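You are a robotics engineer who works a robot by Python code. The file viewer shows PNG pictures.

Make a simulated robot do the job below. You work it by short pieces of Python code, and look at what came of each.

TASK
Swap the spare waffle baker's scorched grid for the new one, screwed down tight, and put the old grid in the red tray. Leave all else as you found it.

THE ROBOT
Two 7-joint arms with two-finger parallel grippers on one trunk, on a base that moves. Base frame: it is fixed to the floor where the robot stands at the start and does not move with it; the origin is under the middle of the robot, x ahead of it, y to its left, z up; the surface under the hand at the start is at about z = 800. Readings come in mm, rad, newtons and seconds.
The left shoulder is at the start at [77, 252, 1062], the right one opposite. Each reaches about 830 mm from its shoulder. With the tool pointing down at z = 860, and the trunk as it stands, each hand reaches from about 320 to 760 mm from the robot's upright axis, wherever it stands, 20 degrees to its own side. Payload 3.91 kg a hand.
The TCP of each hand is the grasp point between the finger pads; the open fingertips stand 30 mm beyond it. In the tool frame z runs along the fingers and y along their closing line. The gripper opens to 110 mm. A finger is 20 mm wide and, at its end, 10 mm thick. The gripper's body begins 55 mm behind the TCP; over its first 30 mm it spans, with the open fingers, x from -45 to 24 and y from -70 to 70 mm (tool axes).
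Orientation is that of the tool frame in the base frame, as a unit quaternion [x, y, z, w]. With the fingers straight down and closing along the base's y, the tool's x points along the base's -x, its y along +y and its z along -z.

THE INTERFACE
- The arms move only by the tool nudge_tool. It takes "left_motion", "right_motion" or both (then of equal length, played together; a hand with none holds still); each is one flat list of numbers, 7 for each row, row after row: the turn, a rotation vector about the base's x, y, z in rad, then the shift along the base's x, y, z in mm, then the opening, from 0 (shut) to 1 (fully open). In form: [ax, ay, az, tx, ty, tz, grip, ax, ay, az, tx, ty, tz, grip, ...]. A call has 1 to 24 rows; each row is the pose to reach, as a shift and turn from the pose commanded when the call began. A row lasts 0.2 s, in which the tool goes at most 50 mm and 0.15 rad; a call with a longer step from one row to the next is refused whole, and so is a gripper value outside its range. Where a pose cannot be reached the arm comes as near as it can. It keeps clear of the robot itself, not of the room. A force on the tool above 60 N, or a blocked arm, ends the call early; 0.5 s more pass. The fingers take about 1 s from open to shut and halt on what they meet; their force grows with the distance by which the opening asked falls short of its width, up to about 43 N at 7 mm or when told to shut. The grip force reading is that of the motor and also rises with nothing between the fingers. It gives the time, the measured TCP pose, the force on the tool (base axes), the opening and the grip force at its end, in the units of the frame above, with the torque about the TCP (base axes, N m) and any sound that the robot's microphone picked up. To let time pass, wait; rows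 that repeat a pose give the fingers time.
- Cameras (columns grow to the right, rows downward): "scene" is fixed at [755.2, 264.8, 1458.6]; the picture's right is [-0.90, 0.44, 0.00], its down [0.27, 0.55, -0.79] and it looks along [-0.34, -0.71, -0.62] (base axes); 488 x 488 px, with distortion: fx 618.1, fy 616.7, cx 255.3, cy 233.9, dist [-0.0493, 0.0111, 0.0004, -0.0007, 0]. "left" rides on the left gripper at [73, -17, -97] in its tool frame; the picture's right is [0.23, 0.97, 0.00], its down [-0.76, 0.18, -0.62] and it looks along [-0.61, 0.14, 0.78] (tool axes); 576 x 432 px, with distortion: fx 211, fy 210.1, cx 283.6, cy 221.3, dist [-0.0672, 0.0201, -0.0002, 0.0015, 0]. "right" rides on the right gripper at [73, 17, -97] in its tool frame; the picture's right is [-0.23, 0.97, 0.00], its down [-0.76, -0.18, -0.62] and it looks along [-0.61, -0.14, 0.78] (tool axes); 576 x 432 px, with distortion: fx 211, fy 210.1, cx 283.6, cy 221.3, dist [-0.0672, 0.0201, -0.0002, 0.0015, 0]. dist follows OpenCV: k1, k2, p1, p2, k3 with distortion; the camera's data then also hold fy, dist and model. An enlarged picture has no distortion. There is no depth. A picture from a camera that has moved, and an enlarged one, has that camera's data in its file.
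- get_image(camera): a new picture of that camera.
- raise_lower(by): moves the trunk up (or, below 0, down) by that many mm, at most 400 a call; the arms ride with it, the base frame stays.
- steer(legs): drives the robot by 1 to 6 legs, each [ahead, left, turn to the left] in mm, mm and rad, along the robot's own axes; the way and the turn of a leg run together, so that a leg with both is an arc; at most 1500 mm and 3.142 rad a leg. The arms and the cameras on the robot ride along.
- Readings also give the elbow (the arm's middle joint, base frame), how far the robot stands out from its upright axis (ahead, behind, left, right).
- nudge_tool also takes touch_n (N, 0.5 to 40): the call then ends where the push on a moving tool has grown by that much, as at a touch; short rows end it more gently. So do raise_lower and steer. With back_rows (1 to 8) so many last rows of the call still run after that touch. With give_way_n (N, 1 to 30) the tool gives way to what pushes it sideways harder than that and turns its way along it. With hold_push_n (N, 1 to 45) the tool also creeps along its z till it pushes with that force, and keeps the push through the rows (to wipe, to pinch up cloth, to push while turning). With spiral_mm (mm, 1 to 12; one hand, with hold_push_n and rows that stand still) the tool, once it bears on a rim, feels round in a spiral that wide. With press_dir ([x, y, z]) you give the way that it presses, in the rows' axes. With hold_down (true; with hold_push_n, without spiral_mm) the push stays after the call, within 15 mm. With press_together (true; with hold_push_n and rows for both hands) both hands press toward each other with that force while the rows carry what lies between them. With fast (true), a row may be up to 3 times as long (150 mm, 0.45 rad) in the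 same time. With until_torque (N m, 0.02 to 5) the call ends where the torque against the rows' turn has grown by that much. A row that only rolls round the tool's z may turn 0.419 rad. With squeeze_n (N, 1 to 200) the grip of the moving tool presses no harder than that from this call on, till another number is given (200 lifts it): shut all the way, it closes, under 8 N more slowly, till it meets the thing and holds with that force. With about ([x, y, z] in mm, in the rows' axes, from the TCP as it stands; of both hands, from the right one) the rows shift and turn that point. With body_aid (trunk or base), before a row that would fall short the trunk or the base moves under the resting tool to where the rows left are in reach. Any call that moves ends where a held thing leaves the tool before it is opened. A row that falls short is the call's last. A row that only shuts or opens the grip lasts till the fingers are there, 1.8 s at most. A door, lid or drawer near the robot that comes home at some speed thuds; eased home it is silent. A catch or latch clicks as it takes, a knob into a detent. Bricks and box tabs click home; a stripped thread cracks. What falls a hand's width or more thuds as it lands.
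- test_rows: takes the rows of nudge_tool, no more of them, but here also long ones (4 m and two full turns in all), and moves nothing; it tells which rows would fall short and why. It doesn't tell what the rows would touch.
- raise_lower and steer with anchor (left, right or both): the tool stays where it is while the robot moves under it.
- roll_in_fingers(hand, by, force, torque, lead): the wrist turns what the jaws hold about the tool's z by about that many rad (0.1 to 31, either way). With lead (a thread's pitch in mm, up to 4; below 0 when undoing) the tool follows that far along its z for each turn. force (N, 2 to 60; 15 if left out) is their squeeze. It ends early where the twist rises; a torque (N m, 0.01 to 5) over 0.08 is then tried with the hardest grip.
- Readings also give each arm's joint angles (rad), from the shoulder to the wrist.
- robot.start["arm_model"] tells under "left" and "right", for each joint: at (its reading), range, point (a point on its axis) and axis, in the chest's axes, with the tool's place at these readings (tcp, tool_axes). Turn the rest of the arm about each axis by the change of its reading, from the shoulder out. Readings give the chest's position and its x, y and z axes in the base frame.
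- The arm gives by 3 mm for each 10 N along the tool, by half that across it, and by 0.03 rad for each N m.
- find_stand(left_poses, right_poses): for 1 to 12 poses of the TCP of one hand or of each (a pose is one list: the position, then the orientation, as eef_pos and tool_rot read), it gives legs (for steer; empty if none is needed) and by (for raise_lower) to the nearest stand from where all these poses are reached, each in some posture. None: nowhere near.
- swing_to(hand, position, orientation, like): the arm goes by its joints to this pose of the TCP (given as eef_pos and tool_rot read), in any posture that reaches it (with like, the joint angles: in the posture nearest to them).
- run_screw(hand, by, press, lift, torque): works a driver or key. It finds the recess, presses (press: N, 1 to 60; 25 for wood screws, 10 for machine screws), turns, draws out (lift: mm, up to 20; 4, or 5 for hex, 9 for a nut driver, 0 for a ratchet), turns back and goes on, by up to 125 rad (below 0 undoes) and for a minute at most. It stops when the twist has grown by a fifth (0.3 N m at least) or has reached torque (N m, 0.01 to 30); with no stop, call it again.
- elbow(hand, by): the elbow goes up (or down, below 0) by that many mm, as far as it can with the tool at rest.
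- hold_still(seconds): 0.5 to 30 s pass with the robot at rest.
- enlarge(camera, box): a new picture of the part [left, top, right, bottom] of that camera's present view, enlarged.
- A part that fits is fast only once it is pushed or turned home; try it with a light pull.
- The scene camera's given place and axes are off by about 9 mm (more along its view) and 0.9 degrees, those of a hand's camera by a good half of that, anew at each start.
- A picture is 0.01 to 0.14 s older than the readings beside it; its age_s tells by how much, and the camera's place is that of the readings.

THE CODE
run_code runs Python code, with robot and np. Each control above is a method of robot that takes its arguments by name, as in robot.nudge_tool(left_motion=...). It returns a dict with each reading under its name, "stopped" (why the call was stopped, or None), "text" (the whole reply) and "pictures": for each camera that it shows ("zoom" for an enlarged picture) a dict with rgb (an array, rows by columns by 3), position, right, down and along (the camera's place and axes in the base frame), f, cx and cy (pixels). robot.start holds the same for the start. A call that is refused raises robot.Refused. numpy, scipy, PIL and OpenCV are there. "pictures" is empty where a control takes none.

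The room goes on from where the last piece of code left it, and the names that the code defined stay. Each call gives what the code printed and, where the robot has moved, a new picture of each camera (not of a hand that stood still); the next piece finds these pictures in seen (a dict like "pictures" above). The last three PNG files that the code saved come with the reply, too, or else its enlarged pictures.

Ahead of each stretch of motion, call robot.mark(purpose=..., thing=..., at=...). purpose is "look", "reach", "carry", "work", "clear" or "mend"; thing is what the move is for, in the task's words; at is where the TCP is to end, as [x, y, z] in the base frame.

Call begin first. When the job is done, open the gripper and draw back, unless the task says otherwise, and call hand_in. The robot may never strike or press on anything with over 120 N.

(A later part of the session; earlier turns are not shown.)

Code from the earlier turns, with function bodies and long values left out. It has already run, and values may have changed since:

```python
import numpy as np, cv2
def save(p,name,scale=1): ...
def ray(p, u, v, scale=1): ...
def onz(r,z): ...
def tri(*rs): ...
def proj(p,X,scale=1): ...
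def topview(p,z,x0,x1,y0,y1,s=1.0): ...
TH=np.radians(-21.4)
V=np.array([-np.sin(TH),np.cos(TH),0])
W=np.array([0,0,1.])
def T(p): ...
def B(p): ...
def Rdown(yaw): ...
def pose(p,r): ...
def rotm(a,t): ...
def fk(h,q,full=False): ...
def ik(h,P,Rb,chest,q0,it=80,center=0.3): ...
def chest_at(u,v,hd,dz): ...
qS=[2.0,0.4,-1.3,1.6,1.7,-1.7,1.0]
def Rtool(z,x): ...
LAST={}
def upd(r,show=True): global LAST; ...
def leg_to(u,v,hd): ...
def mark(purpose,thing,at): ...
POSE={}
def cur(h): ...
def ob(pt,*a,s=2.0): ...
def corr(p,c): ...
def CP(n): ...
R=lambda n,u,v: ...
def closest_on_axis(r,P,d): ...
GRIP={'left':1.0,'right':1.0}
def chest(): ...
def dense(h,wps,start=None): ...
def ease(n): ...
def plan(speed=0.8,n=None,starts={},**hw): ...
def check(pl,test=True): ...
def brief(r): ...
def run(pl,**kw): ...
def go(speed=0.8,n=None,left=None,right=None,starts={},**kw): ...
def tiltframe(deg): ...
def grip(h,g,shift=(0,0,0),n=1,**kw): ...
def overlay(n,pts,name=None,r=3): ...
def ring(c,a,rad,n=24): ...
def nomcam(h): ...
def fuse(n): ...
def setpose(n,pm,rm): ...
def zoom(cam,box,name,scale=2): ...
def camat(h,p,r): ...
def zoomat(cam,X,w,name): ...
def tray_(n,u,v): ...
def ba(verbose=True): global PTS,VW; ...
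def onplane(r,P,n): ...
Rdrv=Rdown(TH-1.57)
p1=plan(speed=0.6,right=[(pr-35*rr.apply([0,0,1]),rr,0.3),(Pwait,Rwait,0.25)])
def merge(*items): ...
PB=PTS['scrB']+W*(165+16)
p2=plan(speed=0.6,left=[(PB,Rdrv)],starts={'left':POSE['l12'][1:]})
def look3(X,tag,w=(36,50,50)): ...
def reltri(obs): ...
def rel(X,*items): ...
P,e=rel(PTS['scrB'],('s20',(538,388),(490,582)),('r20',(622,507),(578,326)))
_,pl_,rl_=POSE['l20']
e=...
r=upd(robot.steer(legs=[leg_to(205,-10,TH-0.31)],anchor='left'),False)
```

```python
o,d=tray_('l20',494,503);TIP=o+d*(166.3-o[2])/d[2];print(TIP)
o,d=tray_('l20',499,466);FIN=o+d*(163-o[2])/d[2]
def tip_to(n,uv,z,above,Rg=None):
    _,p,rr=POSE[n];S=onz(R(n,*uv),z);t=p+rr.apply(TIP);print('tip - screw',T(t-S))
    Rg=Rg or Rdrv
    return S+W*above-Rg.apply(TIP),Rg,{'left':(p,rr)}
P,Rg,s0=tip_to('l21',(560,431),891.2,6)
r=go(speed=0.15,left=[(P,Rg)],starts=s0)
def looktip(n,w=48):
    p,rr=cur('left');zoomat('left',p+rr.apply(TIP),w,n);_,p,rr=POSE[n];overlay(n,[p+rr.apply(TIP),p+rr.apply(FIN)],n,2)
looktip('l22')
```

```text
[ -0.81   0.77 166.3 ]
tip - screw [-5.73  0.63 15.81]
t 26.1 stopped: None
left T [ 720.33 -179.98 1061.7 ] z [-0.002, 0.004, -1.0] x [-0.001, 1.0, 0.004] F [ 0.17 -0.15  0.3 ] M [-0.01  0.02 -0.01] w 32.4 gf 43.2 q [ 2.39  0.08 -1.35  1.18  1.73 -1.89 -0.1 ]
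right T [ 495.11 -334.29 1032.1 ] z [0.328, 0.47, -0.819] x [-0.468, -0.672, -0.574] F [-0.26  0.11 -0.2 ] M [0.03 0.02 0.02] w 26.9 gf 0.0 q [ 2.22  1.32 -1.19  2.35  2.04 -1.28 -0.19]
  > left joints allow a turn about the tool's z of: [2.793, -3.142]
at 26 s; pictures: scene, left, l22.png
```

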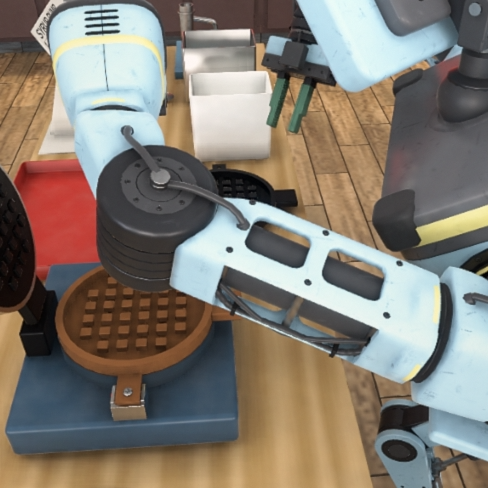

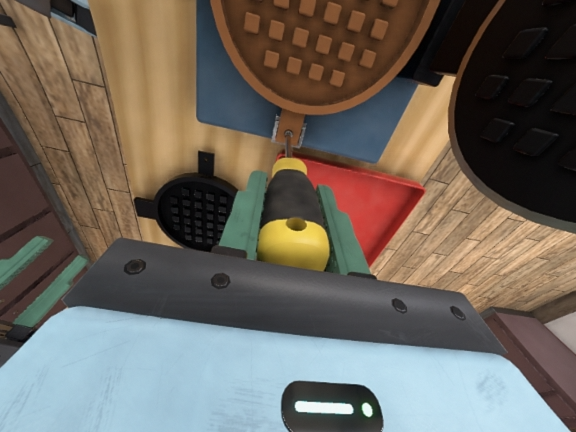

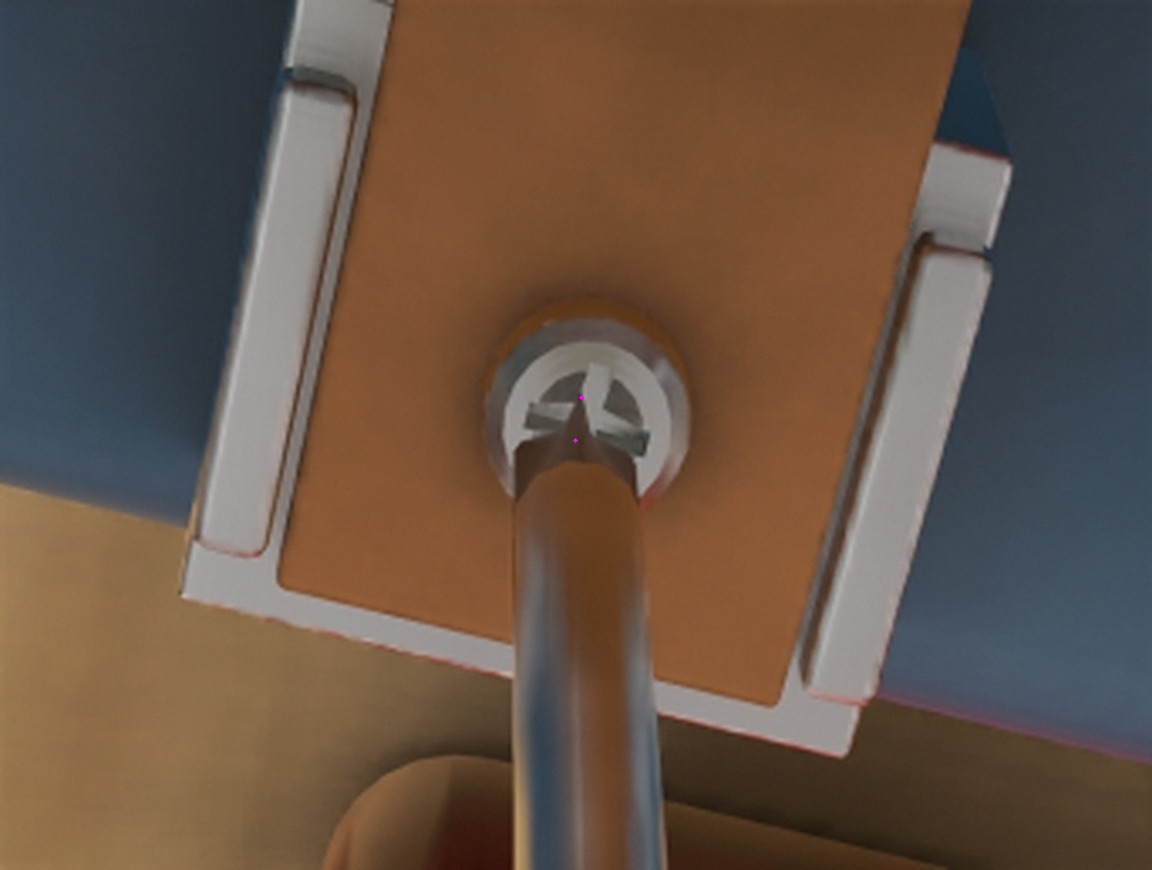

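```python
tip_to('l22',(587,426),891.2,6)
mark('work','right-hand screw of the scorched grid',cur('left')[0])
r=upd(robot.run_screw(hand='left',by=-19,press=14,lift=4),False);brief(r)
looktip('l23')
```

```text
tip - screw [-0.84  0.49  4.99]
t 82.3 stopped: None
left T [ 720.55 -180.53 1061.6 ] z [0.006, 0.002, -1.0] x [-0.716, -0.698, -0.005] F [ 0.63  0.03 -1.  ] M [-0.02 -0.02 -0.02] w 32.4 gf 42.8 q [ 2.48  0.09 -1.51  1.18  1.85 -1.78  2.22]
right T [ 495.07 -334.2  1032.5 ] z [0.33, 0.469, -0.819] x [-0.467, -0.673, -0.574] F [ 0.47  0.18 -0.4 ] M [ 0.01 -0.03 -0.01] w 26.9 gf 0.0 q [ 2.22  1.32 -1.19  2.35  2.04 -1.28 -0.18]
  > turned: -5.114
at 82 s; pictures: scene, left, l23.png
```

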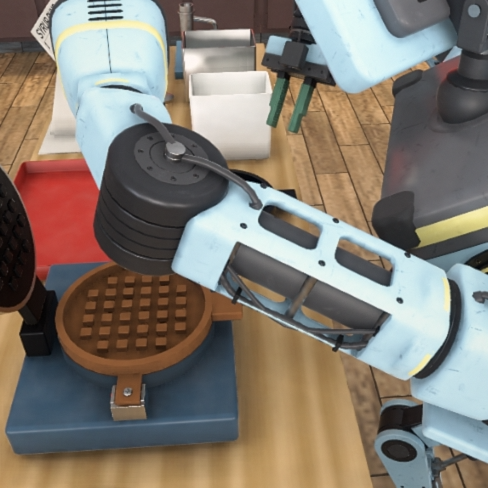

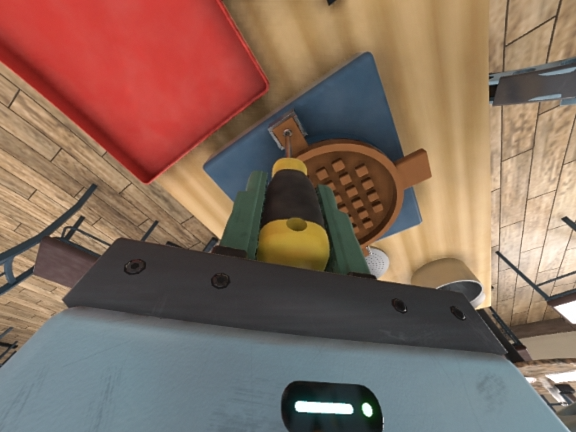

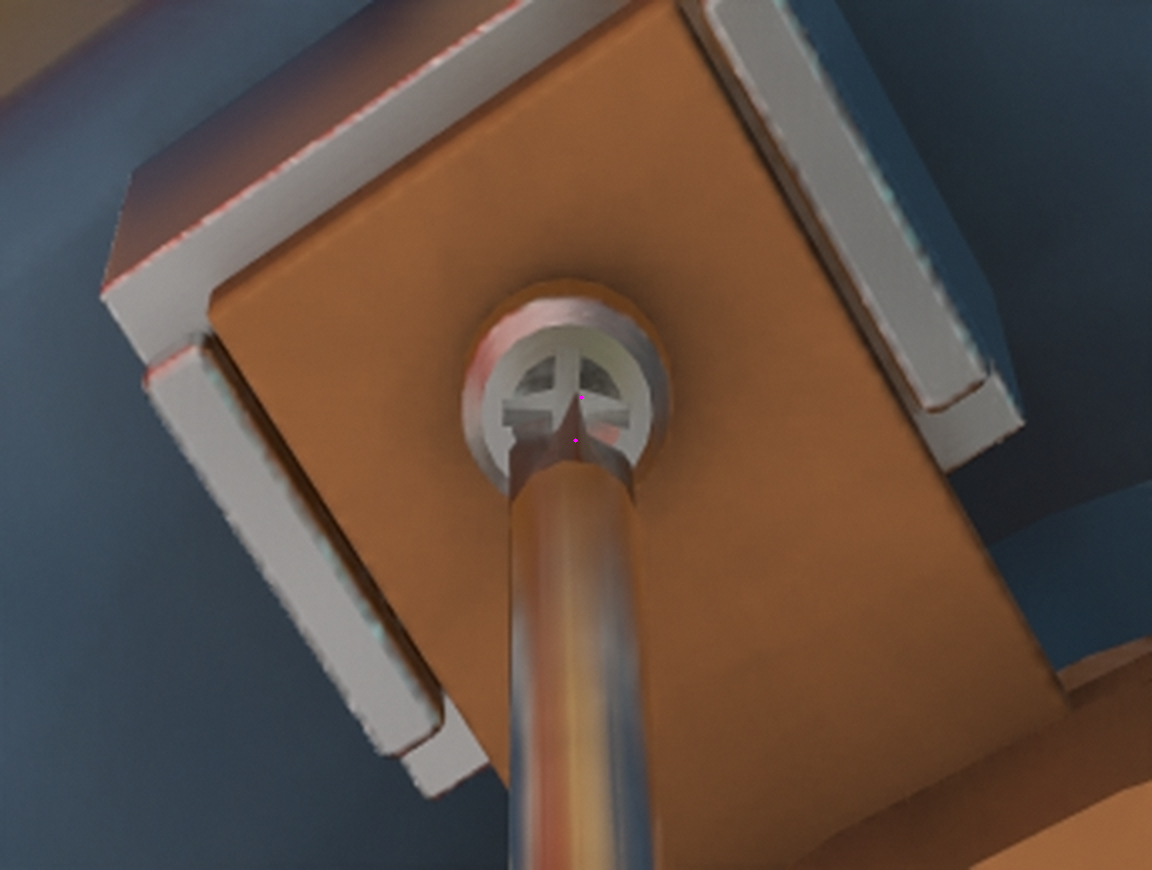

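```python
import datetime;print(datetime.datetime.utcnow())
print(r['text'][-600:])
r=upd(robot.run_screw(hand='left',by=-14,press=12,lift=4),False);brief(r)
looktip('l24');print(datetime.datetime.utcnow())
```

```text
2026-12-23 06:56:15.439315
6.1, 1177.8]
right_eef_pos: [339.0, -491.8, 1032.5]
right_tool_rot: [-0.277, 0.912, 0.086, 0.288]
right_force: [0.5, 0.0, -0.4]
right_ft_torque: [0.0, -0.03, -0.01]
right_grip_width: 26.9
right_grip_force: 0.0
right_joint angles: [2.222, 1.323, -1.187, 2.349, 2.039, -1.279, -0.185]
right_elbow: [-27.5, -640.0, 1084.1]
trunk travel left (down, up): [-325.0, 190.0]
robot x, y, heading: [188.4, -86.4, -0.685]
stands out: [604.0, 312.0, 320.0, 638.0]
chest position: [234.3, -122.9, 1073.2]
chest axes: [[0.6549, -0.5349, -0.5339], [0.6325, 0.7746, -0.0001], [0.4136, -0.3376, 0.8456]]
turned: -5.114
t 129.3 stopped: None
left T [ 719.98 -180.44 1057.9 ] z [0.001, -0.003, -1.0] x [-0.045, 0.999, -0.003] F [ 0.46 -0.36 -3.2 ] M [ 0.   -0.01  0.01] w 32.4 gf 43.1 q [ 2.45  0.09 -1.46  1.19  1.81 -1.81 -0.07]
right T [ 495.15 -334.39 1032.4 ] z [0.33, 0.469, -0.819] x [-0.469, -0.672, -0.573] F [-0.48  0.13  0.3 ] M [-0.03 -0.   -0.01] w 26.9 gf 0.1 q [ 2.22  1.32 -1.19  2.35  2.04 -1.28 -0.18]
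  > turned: -13.98
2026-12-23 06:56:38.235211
at 129 s; pictures: scene, left, l24.png
```

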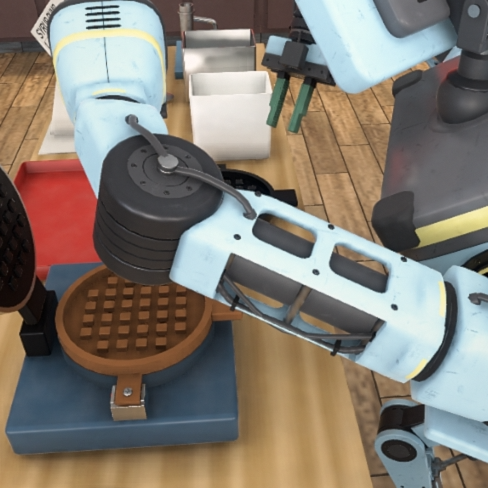

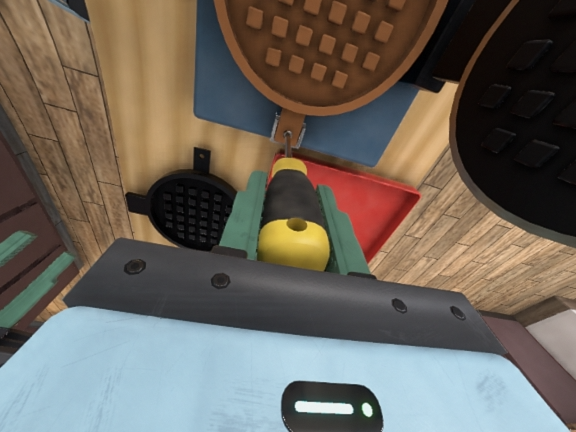

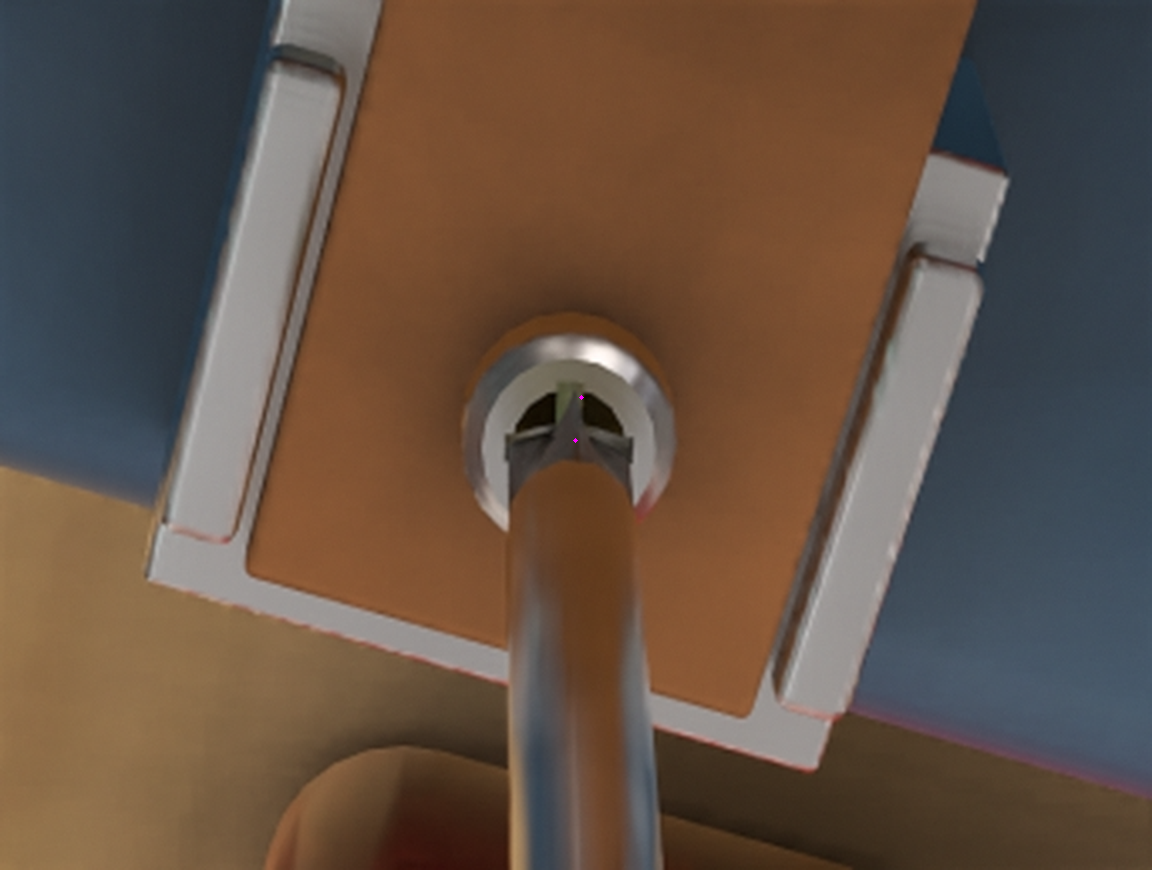

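```python
r=upd(robot.hold_still(seconds=1.0),False);brief(r)
def headz(n,uv,corners,key='scrB'):
    # head height from the screw's known x,y; corners: {name: uv} fix the view's error
    e=np.mean([proj(CP(n),PTS[k],2)-np.array(c) for k,c in corners.items()],0)
    s,off=closest_on_axis(R(n,*(np.array(uv)+e)),PTS[key],W);return round(s,2),round(off,2)
print(headz('l22',(587,426),{'postB':(181,597),'postB2':(848,757)}))
print(headz('l23',(567,410),{'postB2':(101,293),'postB3':(1025,424)}))
print(headz('l24',(569,445),{'postB':(147,579),'postB2':(815,770)}))
```

```text
t 130.3 stopped: None
left T [ 721.89 -180.66 1058.4 ] z [0.001, -0.003, -1.0] x [-0.045, 0.999, -0.003] F [ 0.54 -0.   -1.3 ] M [0.01 0.01 0.02] w 32.4 gf 43.1 q [ 2.45  0.09 -1.46  1.19  1.81 -1.81 -0.07]
right T [ 495.02 -334.33 1032.2 ] z [0.328, 0.47, -0.819] x [-0.468, -0.672, -0.574] F [ 0.24  0.2  -0.4 ] M [0.01 0.03 0.01] w 26.9 gf 0.2 q [ 2.22  1.32 -1.19  2.35  2.04 -1.28 -0.18]
(np.float64(-0.61), 0.13)
(np.float64(1.56), -0.13)
(np.float64(3.19), 0.13)
at 130 s; pictures: scene
```

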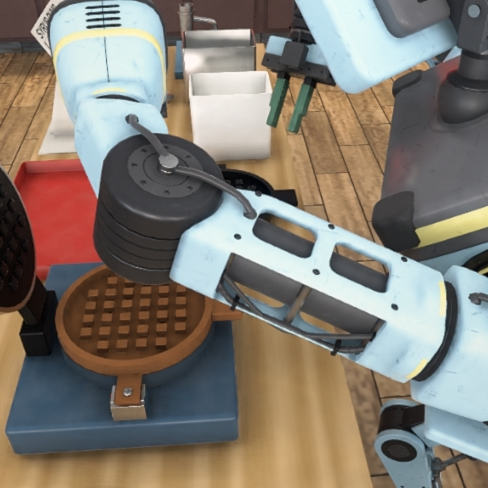

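```python
looktip('l25');_,p,rr=POSE['l25']
PA=PTS['scrA']+W*8-Rdrv.apply(TIP)
pl=plan(speed=0.6,left=[(p+W*22,None),(p+W*34+V*50,Rdrv),(PA+W*22-V*40,Rdrv),(PA,Rdrv)],starts={'left':(p,rr)});check(pl)
print([T(a+b.apply(TIP)).round().tolist() for a,b,g in pl[1]['left']])
```

```text
left 15 rows; margin 0.18 err 0.0 [ 2.6   0.86 -1.57  1.86  1.97 -1.82 -0.2 ] [ 632.13  360.1  1170.5 ]
every row is in reach
[[722.0, -181.0, 900.0], [722.0, -181.0, 912.0], [722.0, -175.0, 920.0], [722.0, -147.0, 925.0], [722.0, -121.0, 926.0], [721.0, -97.0, 926.0], [721.0, -72.0, 926.0], [720.0, -48.0, 926.0], [720.0, -24.0, 925.0], [719.0, -0.0, 924.0], [719.0, 23.0, 923.0], [719.0, 45.0, 921.0], [719.0, 61.0, 912.0], [719.0, 71.0, 904.0], [719.0, 76.0, 901.0]]
at 130 s; pictures: scene, l25.png
```

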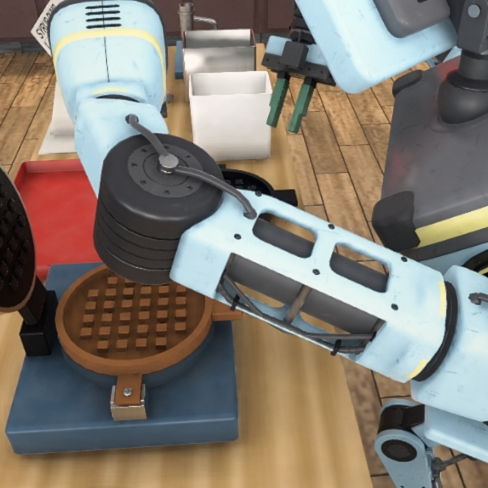

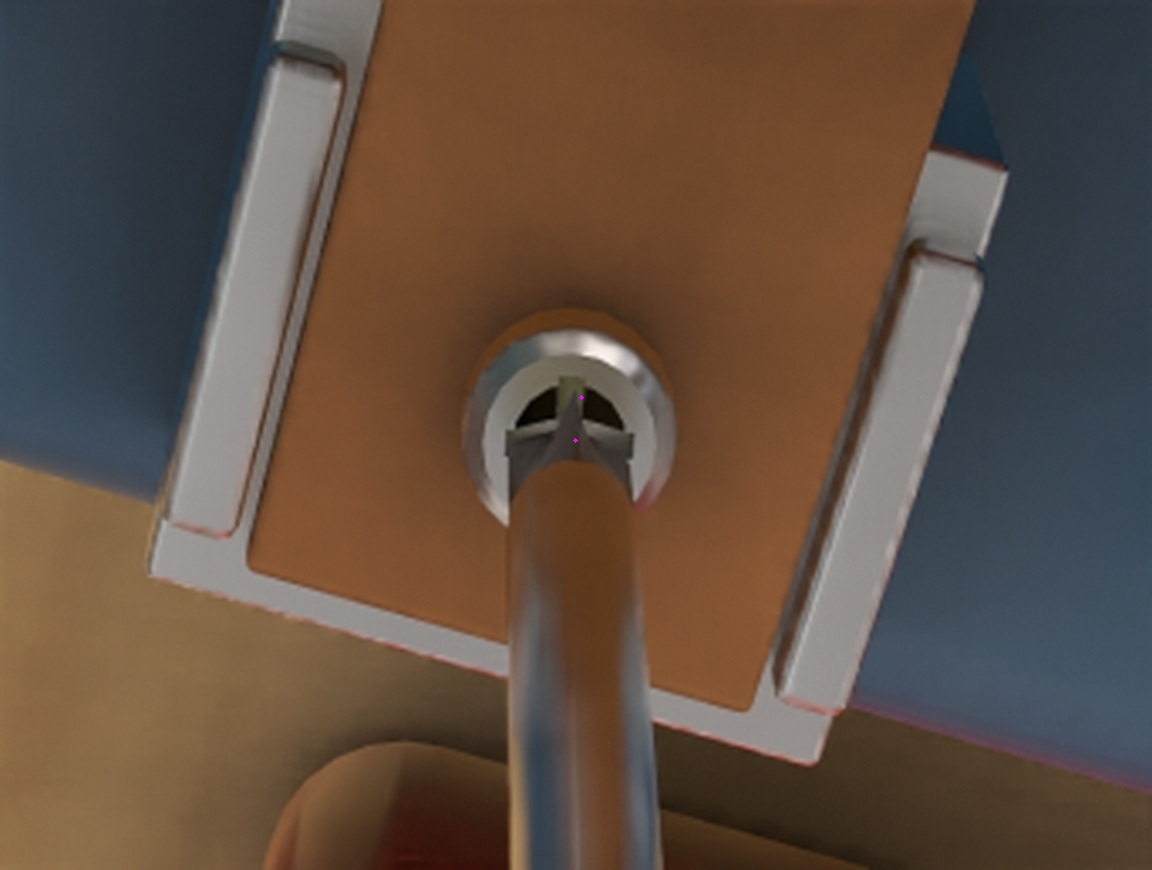

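```python
o,d=tray_('l25',571,436);TIP=o+d*(166.3-o[2])/d[2];print(TIP)
o,d=tray_('l25',577,393);FIN=o+d*(163-o[2])/d[2]
mark('carry','screwdriver to the left-hand screw',PA)
r=run(pl)
looktip('l26');zoomat('scene',PTS['scrA']+W*6,48,'s26');zoomat('right',PTS['scrA']+W*6,40,'r26')
```

```text
[ -0.67   0.54 166.3 ]
t 133.8 stopped: None
left T [ 718.62   76.26 1066.9 ] z [-0.004, 0.001, -1.0] x [-0.006, 1.0, 0.001] F [ 1.04  0.09 -0.4 ] M [-0.02 -0.01 -0.02] w 32.3 gf 43.1 q [ 2.57  0.85 -1.53  1.85  1.96 -1.84 -0.19]
right T [ 494.98 -334.24 1032.4 ] z [0.328, 0.47, -0.819] x [-0.468, -0.672, -0.574] F [ 0.26  0.43 -0.2 ] M [ 0.03 -0.02  0.  ] w 26.9 gf 0.1 q [ 2.22  1.32 -1.19  2.35  2.04 -1.28 -0.18]
  > left joints allow a turn about the tool's z of: [2.793, -3.316]
at 134 s; pictures: scene, left, l26.png, s26.png, r26.png
```

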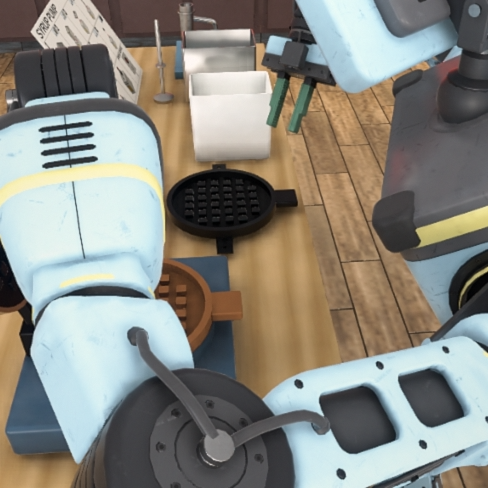

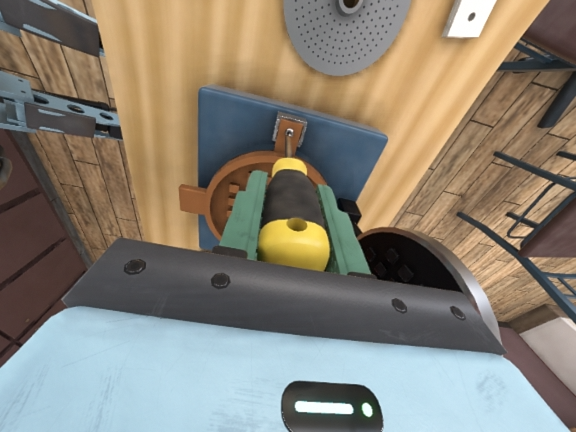

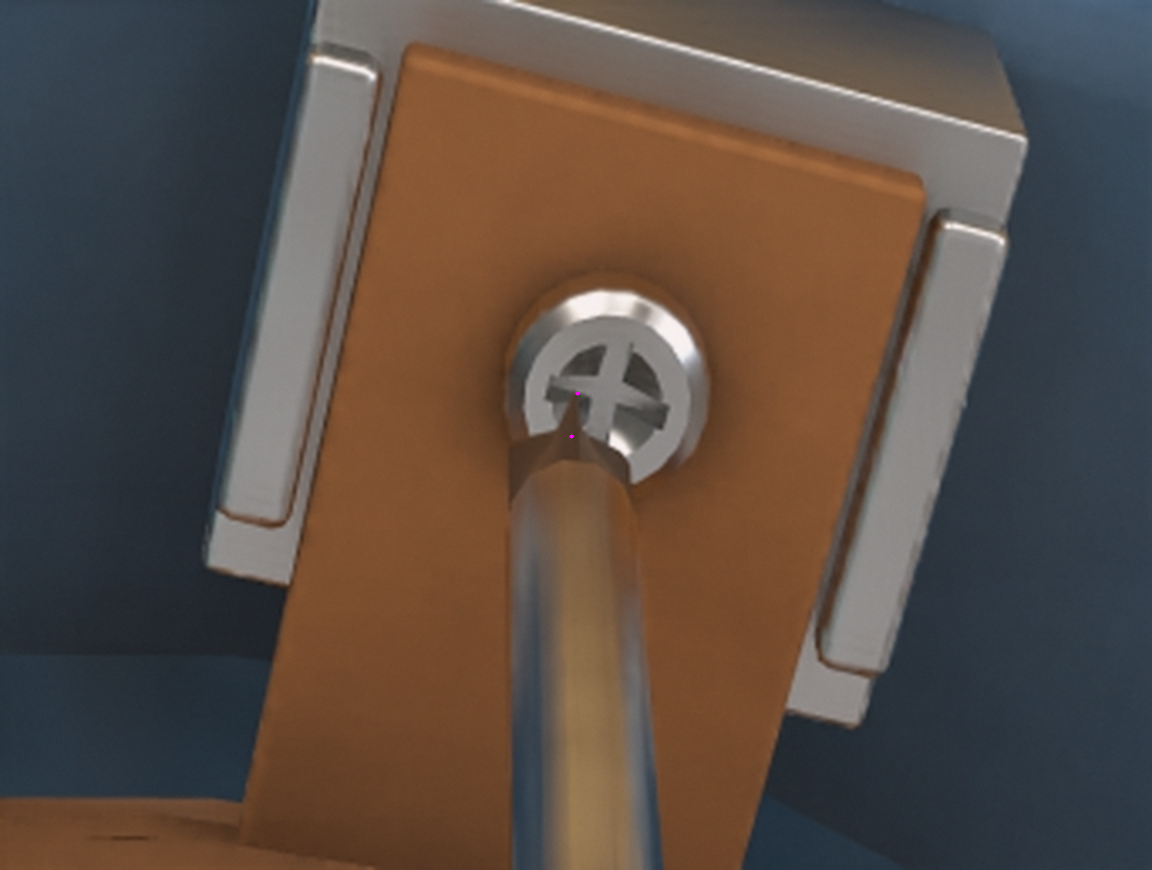

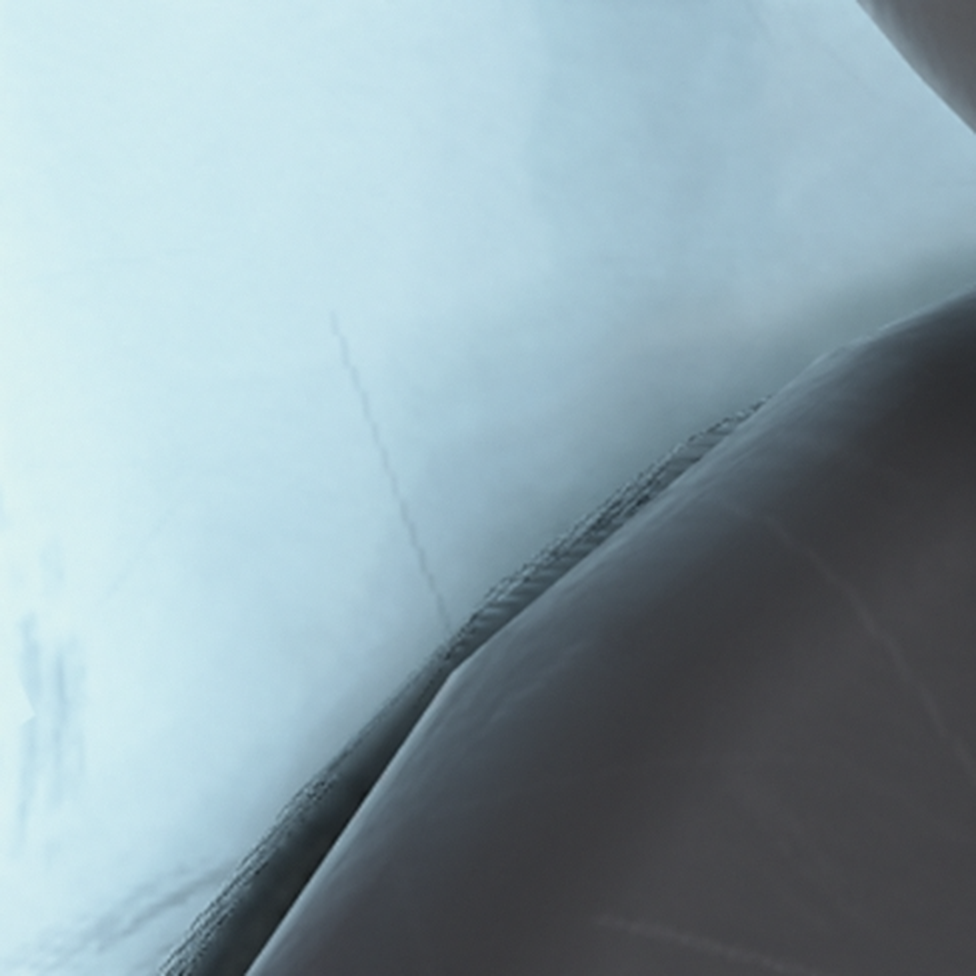

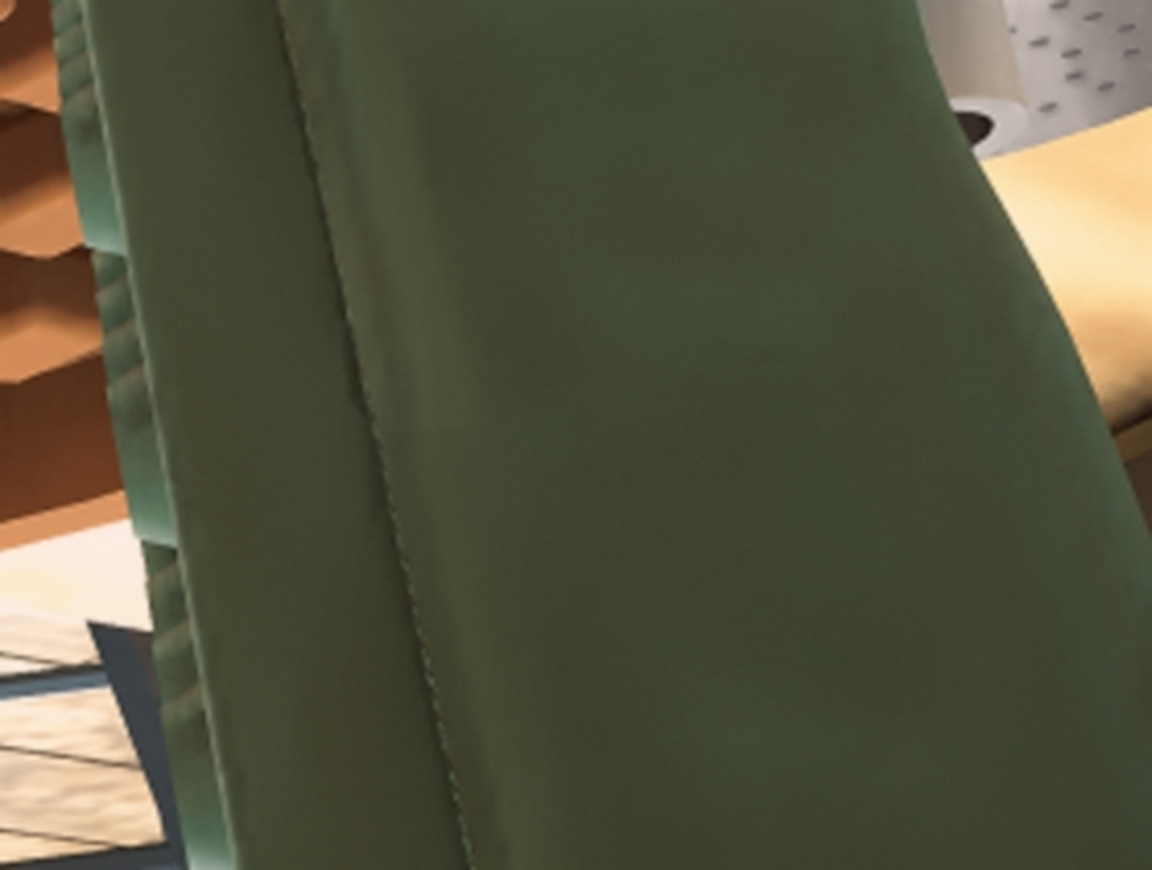

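```python
zoom('left',[435,0,507,54],'l27')
ob('scrA',('l26',607,401),s=2);ob('postA2',('l26',1028,139),('sA',254,643),s=3)
P,Rg,s0=tip_to('l26',(607,401),892.0,5)
r=go(speed=0.1,left=[(P,Rg)],starts=s0)
looktip('l28')
mark('work','left-hand screw of the scorched grid',P)
r=upd(robot.run_screw(hand='left',by=-19,press=14,lift=4),False);brief(r)
looktip('l29')
```

```text
tip - screw [-2.09  0.21  9.02]
t 134.4 stopped: None
left T [ 720.81   76.16 1062.5 ] z [-0.002, 0.001, -1.0] x [0.001, 1.0, 0.001] F [ 0.8   0.42 -1.1 ] M [ 0.   -0.03 -0.01] w 32.3 gf 43.0 q [ 2.56  0.85 -1.53  1.85  1.95 -1.83 -0.2 ]
right T [ 495.02 -334.33 1032.2 ] z [0.328, 0.47, -0.819] x [-0.468, -0.672, -0.574] F [0.6  0.66 0.3 ] M [0.01 0.01 0.02] w 26.9 gf 0.2 q [ 2.22  1.32 -1.19  2.35  2.04 -1.28 -0.18]
  > left joints allow a turn about the tool's z of: [2.793, -3.316]
t 190.0 stopped: None
left T [ 720.56   75.42 1060.2 ] z [0.002, 0.001, -1.0] x [-0.561, -0.827, -0.002] F [ 0.64  0.57 -0.2 ] M [-0.01 -0.    0.03] w 32.3 gf 43.3 q [ 2.65  0.85 -1.65  1.86  1.99 -1.77  2.32]
right T [ 495.05 -334.42 1032.4 ] z [0.33, 0.469, -0.819] x [-0.469, -0.672, -0.573] F [ 0.41  0.05 -0.2 ] M [ 0.   -0.01  0.01] w 26.9 gf 0.1 q [ 2.22  1.32 -1.19  2.35  2.04 -1.28 -0.18]
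  > turned: -8.43
at 190 s; pictures: scene, left, l27.png, l28.png, l29.png
```

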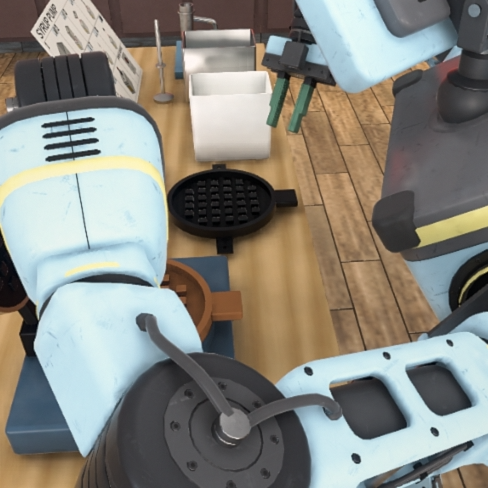

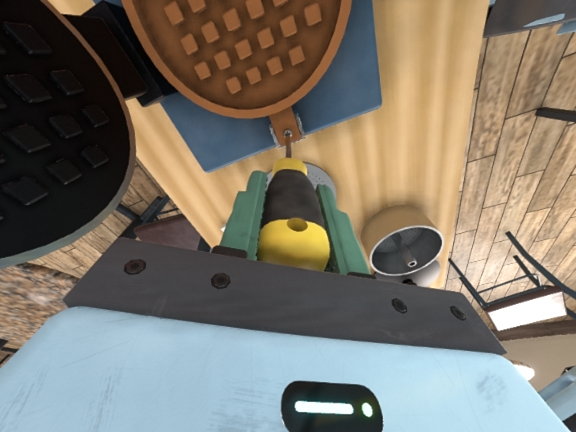

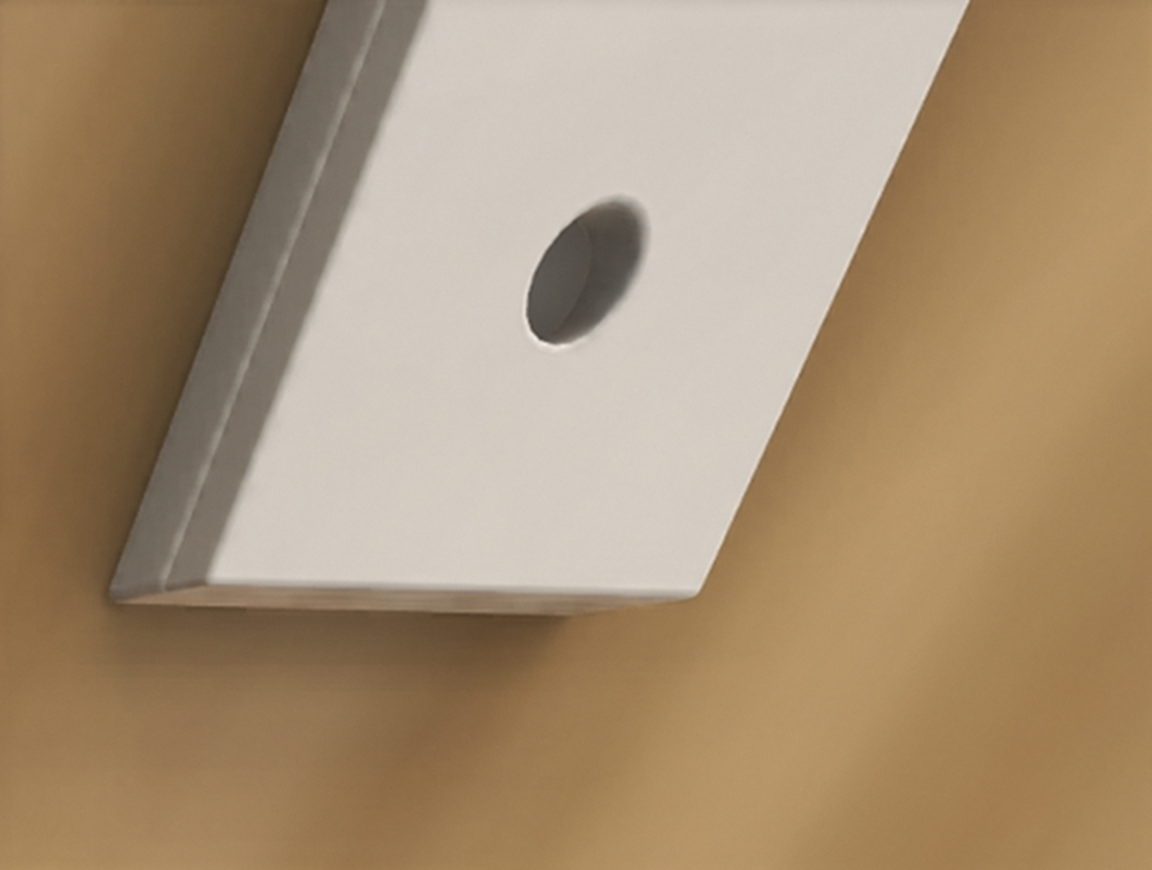

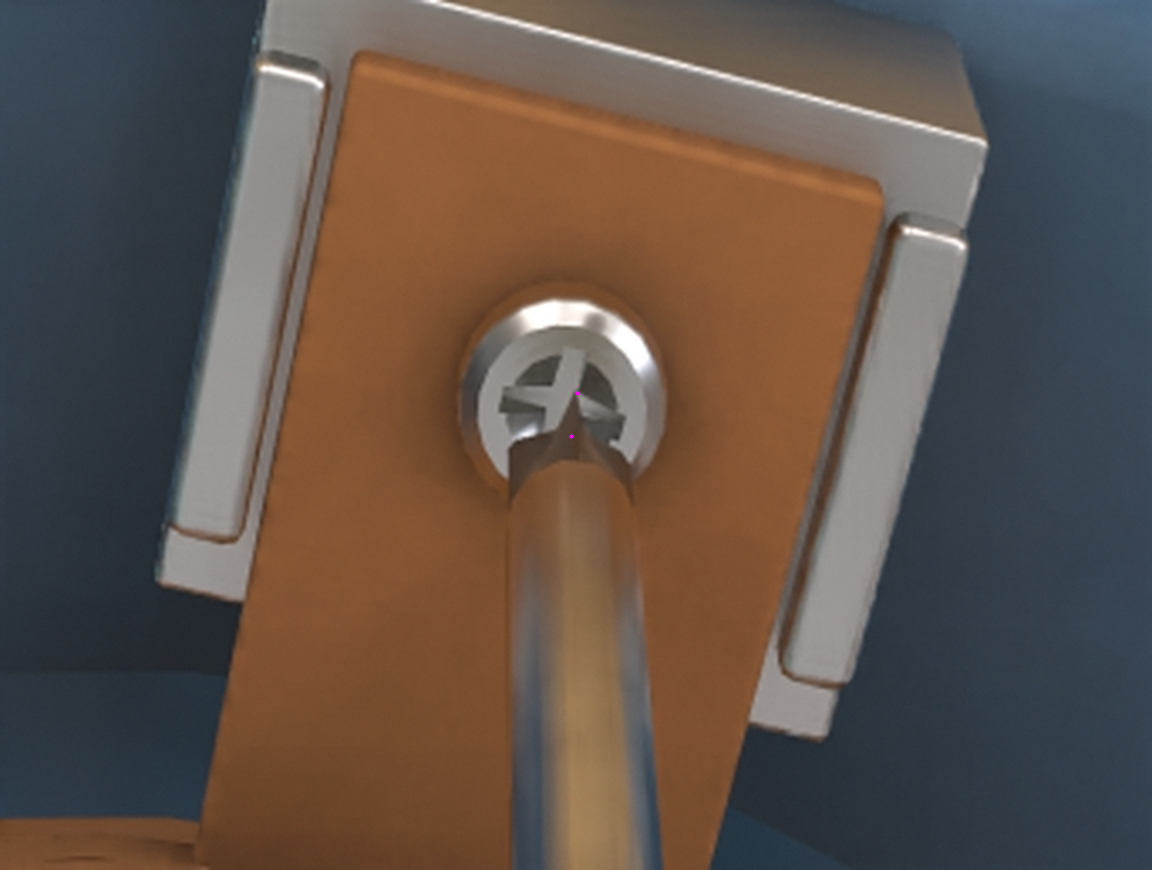

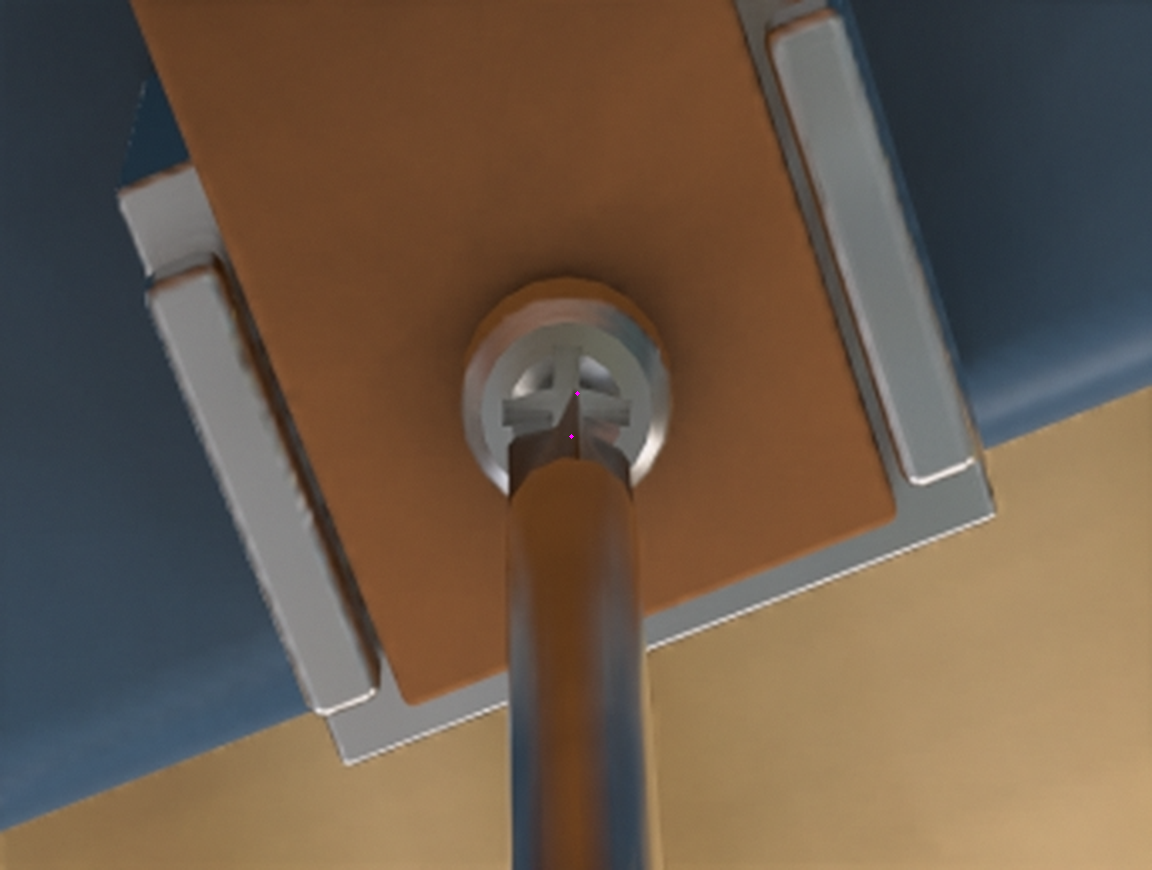

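```python
r=upd(robot.run_screw(hand='left',by=-11,press=12,lift=4),False);brief(r)
looktip('l30')
ob('bh1',('l27',588,271),s=3);ob('bc3',('l27',208,581),('l8',413,431),s=3);ob('bc4',('l27',699,593),('l8',410,580),s=3)
ob('postA',('l29',997,515),s=3);ob('postA2',('l29',346,765),('l28',989,146),s=3);ob('postA3',('l29',117,197),('l28',825,739),('l26',862,726),s=3);ob('scrA',('l28',562,413),s=2)
ba()
```

```text
t 221.8 stopped: None
left T [ 719.4    76.46 1058.7 ] z [-0.001, -0.003, -1.0] x [-0.817, -0.576, 0.002] F [-0.09  0.5  -0.3 ] M [0. 0. 0.] w 32.4 gf 42.6 q [ 2.6   0.85 -1.59  1.86  1.97 -1.79  1.98]
right T [ 495.02 -334.33 1032.4 ] z [0.33, 0.469, -0.819] x [-0.469, -0.672, -0.573] F [-0.24  0.34  0.5 ] M [-0.    0.01  0.01] w 26.9 gf 0.0 q [ 2.22  1.32 -1.19  2.35  2.04 -1.28 -0.18]
  > turned: -10.978
scene [ 1.49  2.17 -4.95] [ 0.23 -0.39 -0.23]
left [-3.82  1.26  4.35] [ 0.52  0.05 -0.61]
right [-1.81  5.17  1.32] [-0.44  0.16  0.32]
bc1 [872.63 292.43 814.45] [4.79 2.22 4.08]
bc1low [873.8  293.5  800.04] [2.1  1.25 1.44]
bc2 [910.47 300.65 815.09] [5.47 2.26 4.27]
bc3 [889.59 223.89 812.98] [1.7  0.89 2.24]
bc4 [928.06 232.68 813.08] [2.09 0.94 2.43]
bh1 [905.22 245.78 812.78] [1.73 0.96 1.99]
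bh2 [897.17 280.82 812.65] [2.58 1.35 2.18]
blk [ 507.16 -147.87  807.67] [0.54 0.56 1.1 ]
fin [ 553.07 -158.9   965.97] [3.85 7.39 5.92]
hang [548.79  20.96 831.  ] [0.48 0.5  0.84]
lab1 [ 596.49 -177.57  838.89] [0.58 0.58 1.05]
lab2 [595.49 -87.43 827.28] [0.64 0.56 1.19]
ne1 [ 586.6  -261.41  812.36] [0.51 0.55 0.74]
ne2 [ 614.14 -260.9   812.41] [0.51 0.56 0.76]
ne3 [ 590.14 -541.9   811.87] [0.86 1.35 1.66]
ne4 [ 617.94 -542.22  811.63] [0.89 1.36 1.64]
nh1 [ 600.47 -274.09  812.14] [0.5  0.53 0.74]
nh2 [ 604.04 -529.92  811.46] [0.82 1.2  1.51]
postA [700.41  91.48 884.3 ] [0.47 0.48 0.74]
postA2 [738.05  91.78 883.91] [0.48 0.48 0.83]
postA3 [738.37  60.48 883.87] [0.47 0.49 0.96]
postB [ 702.97 -195.45  883.41] [0.48 0.5  0.65]
postB2 [ 740.65 -195.14  883.22] [0.53 0.55 0.69]
postB3 [ 702.58 -164.01  883.37] [0.47 0.49 0.67]
scrA [719.35  75.96 892.44] [0.45 0.46 0.67]
scrB [ 721.43 -179.62  891.56] [0.45 0.5  0.63]
tray [ 722.67 -550.97  831.53] [2.14 4.16 3.96]
[('l7', 'ne1', [-1.3, 0.0]), ('r2', 'ne1', [0.4, 1.3]), ('r1', (-10, 55, 30), [-0.4, 1.7]), ('r7', (10, 13.85, 30), [-1.6, -0.3]), ('r7', (10, -13.85, 30), [1.0, -1.5]), ('s10', array([ 479.59, -316.58, 1003.17]), [-1.3, 0.0]), ('l10', array([ 479.59, -316.58, 1003.17]), [1.7, 0.2])]
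at 222 s; pictures: scene, left, l30.png
```

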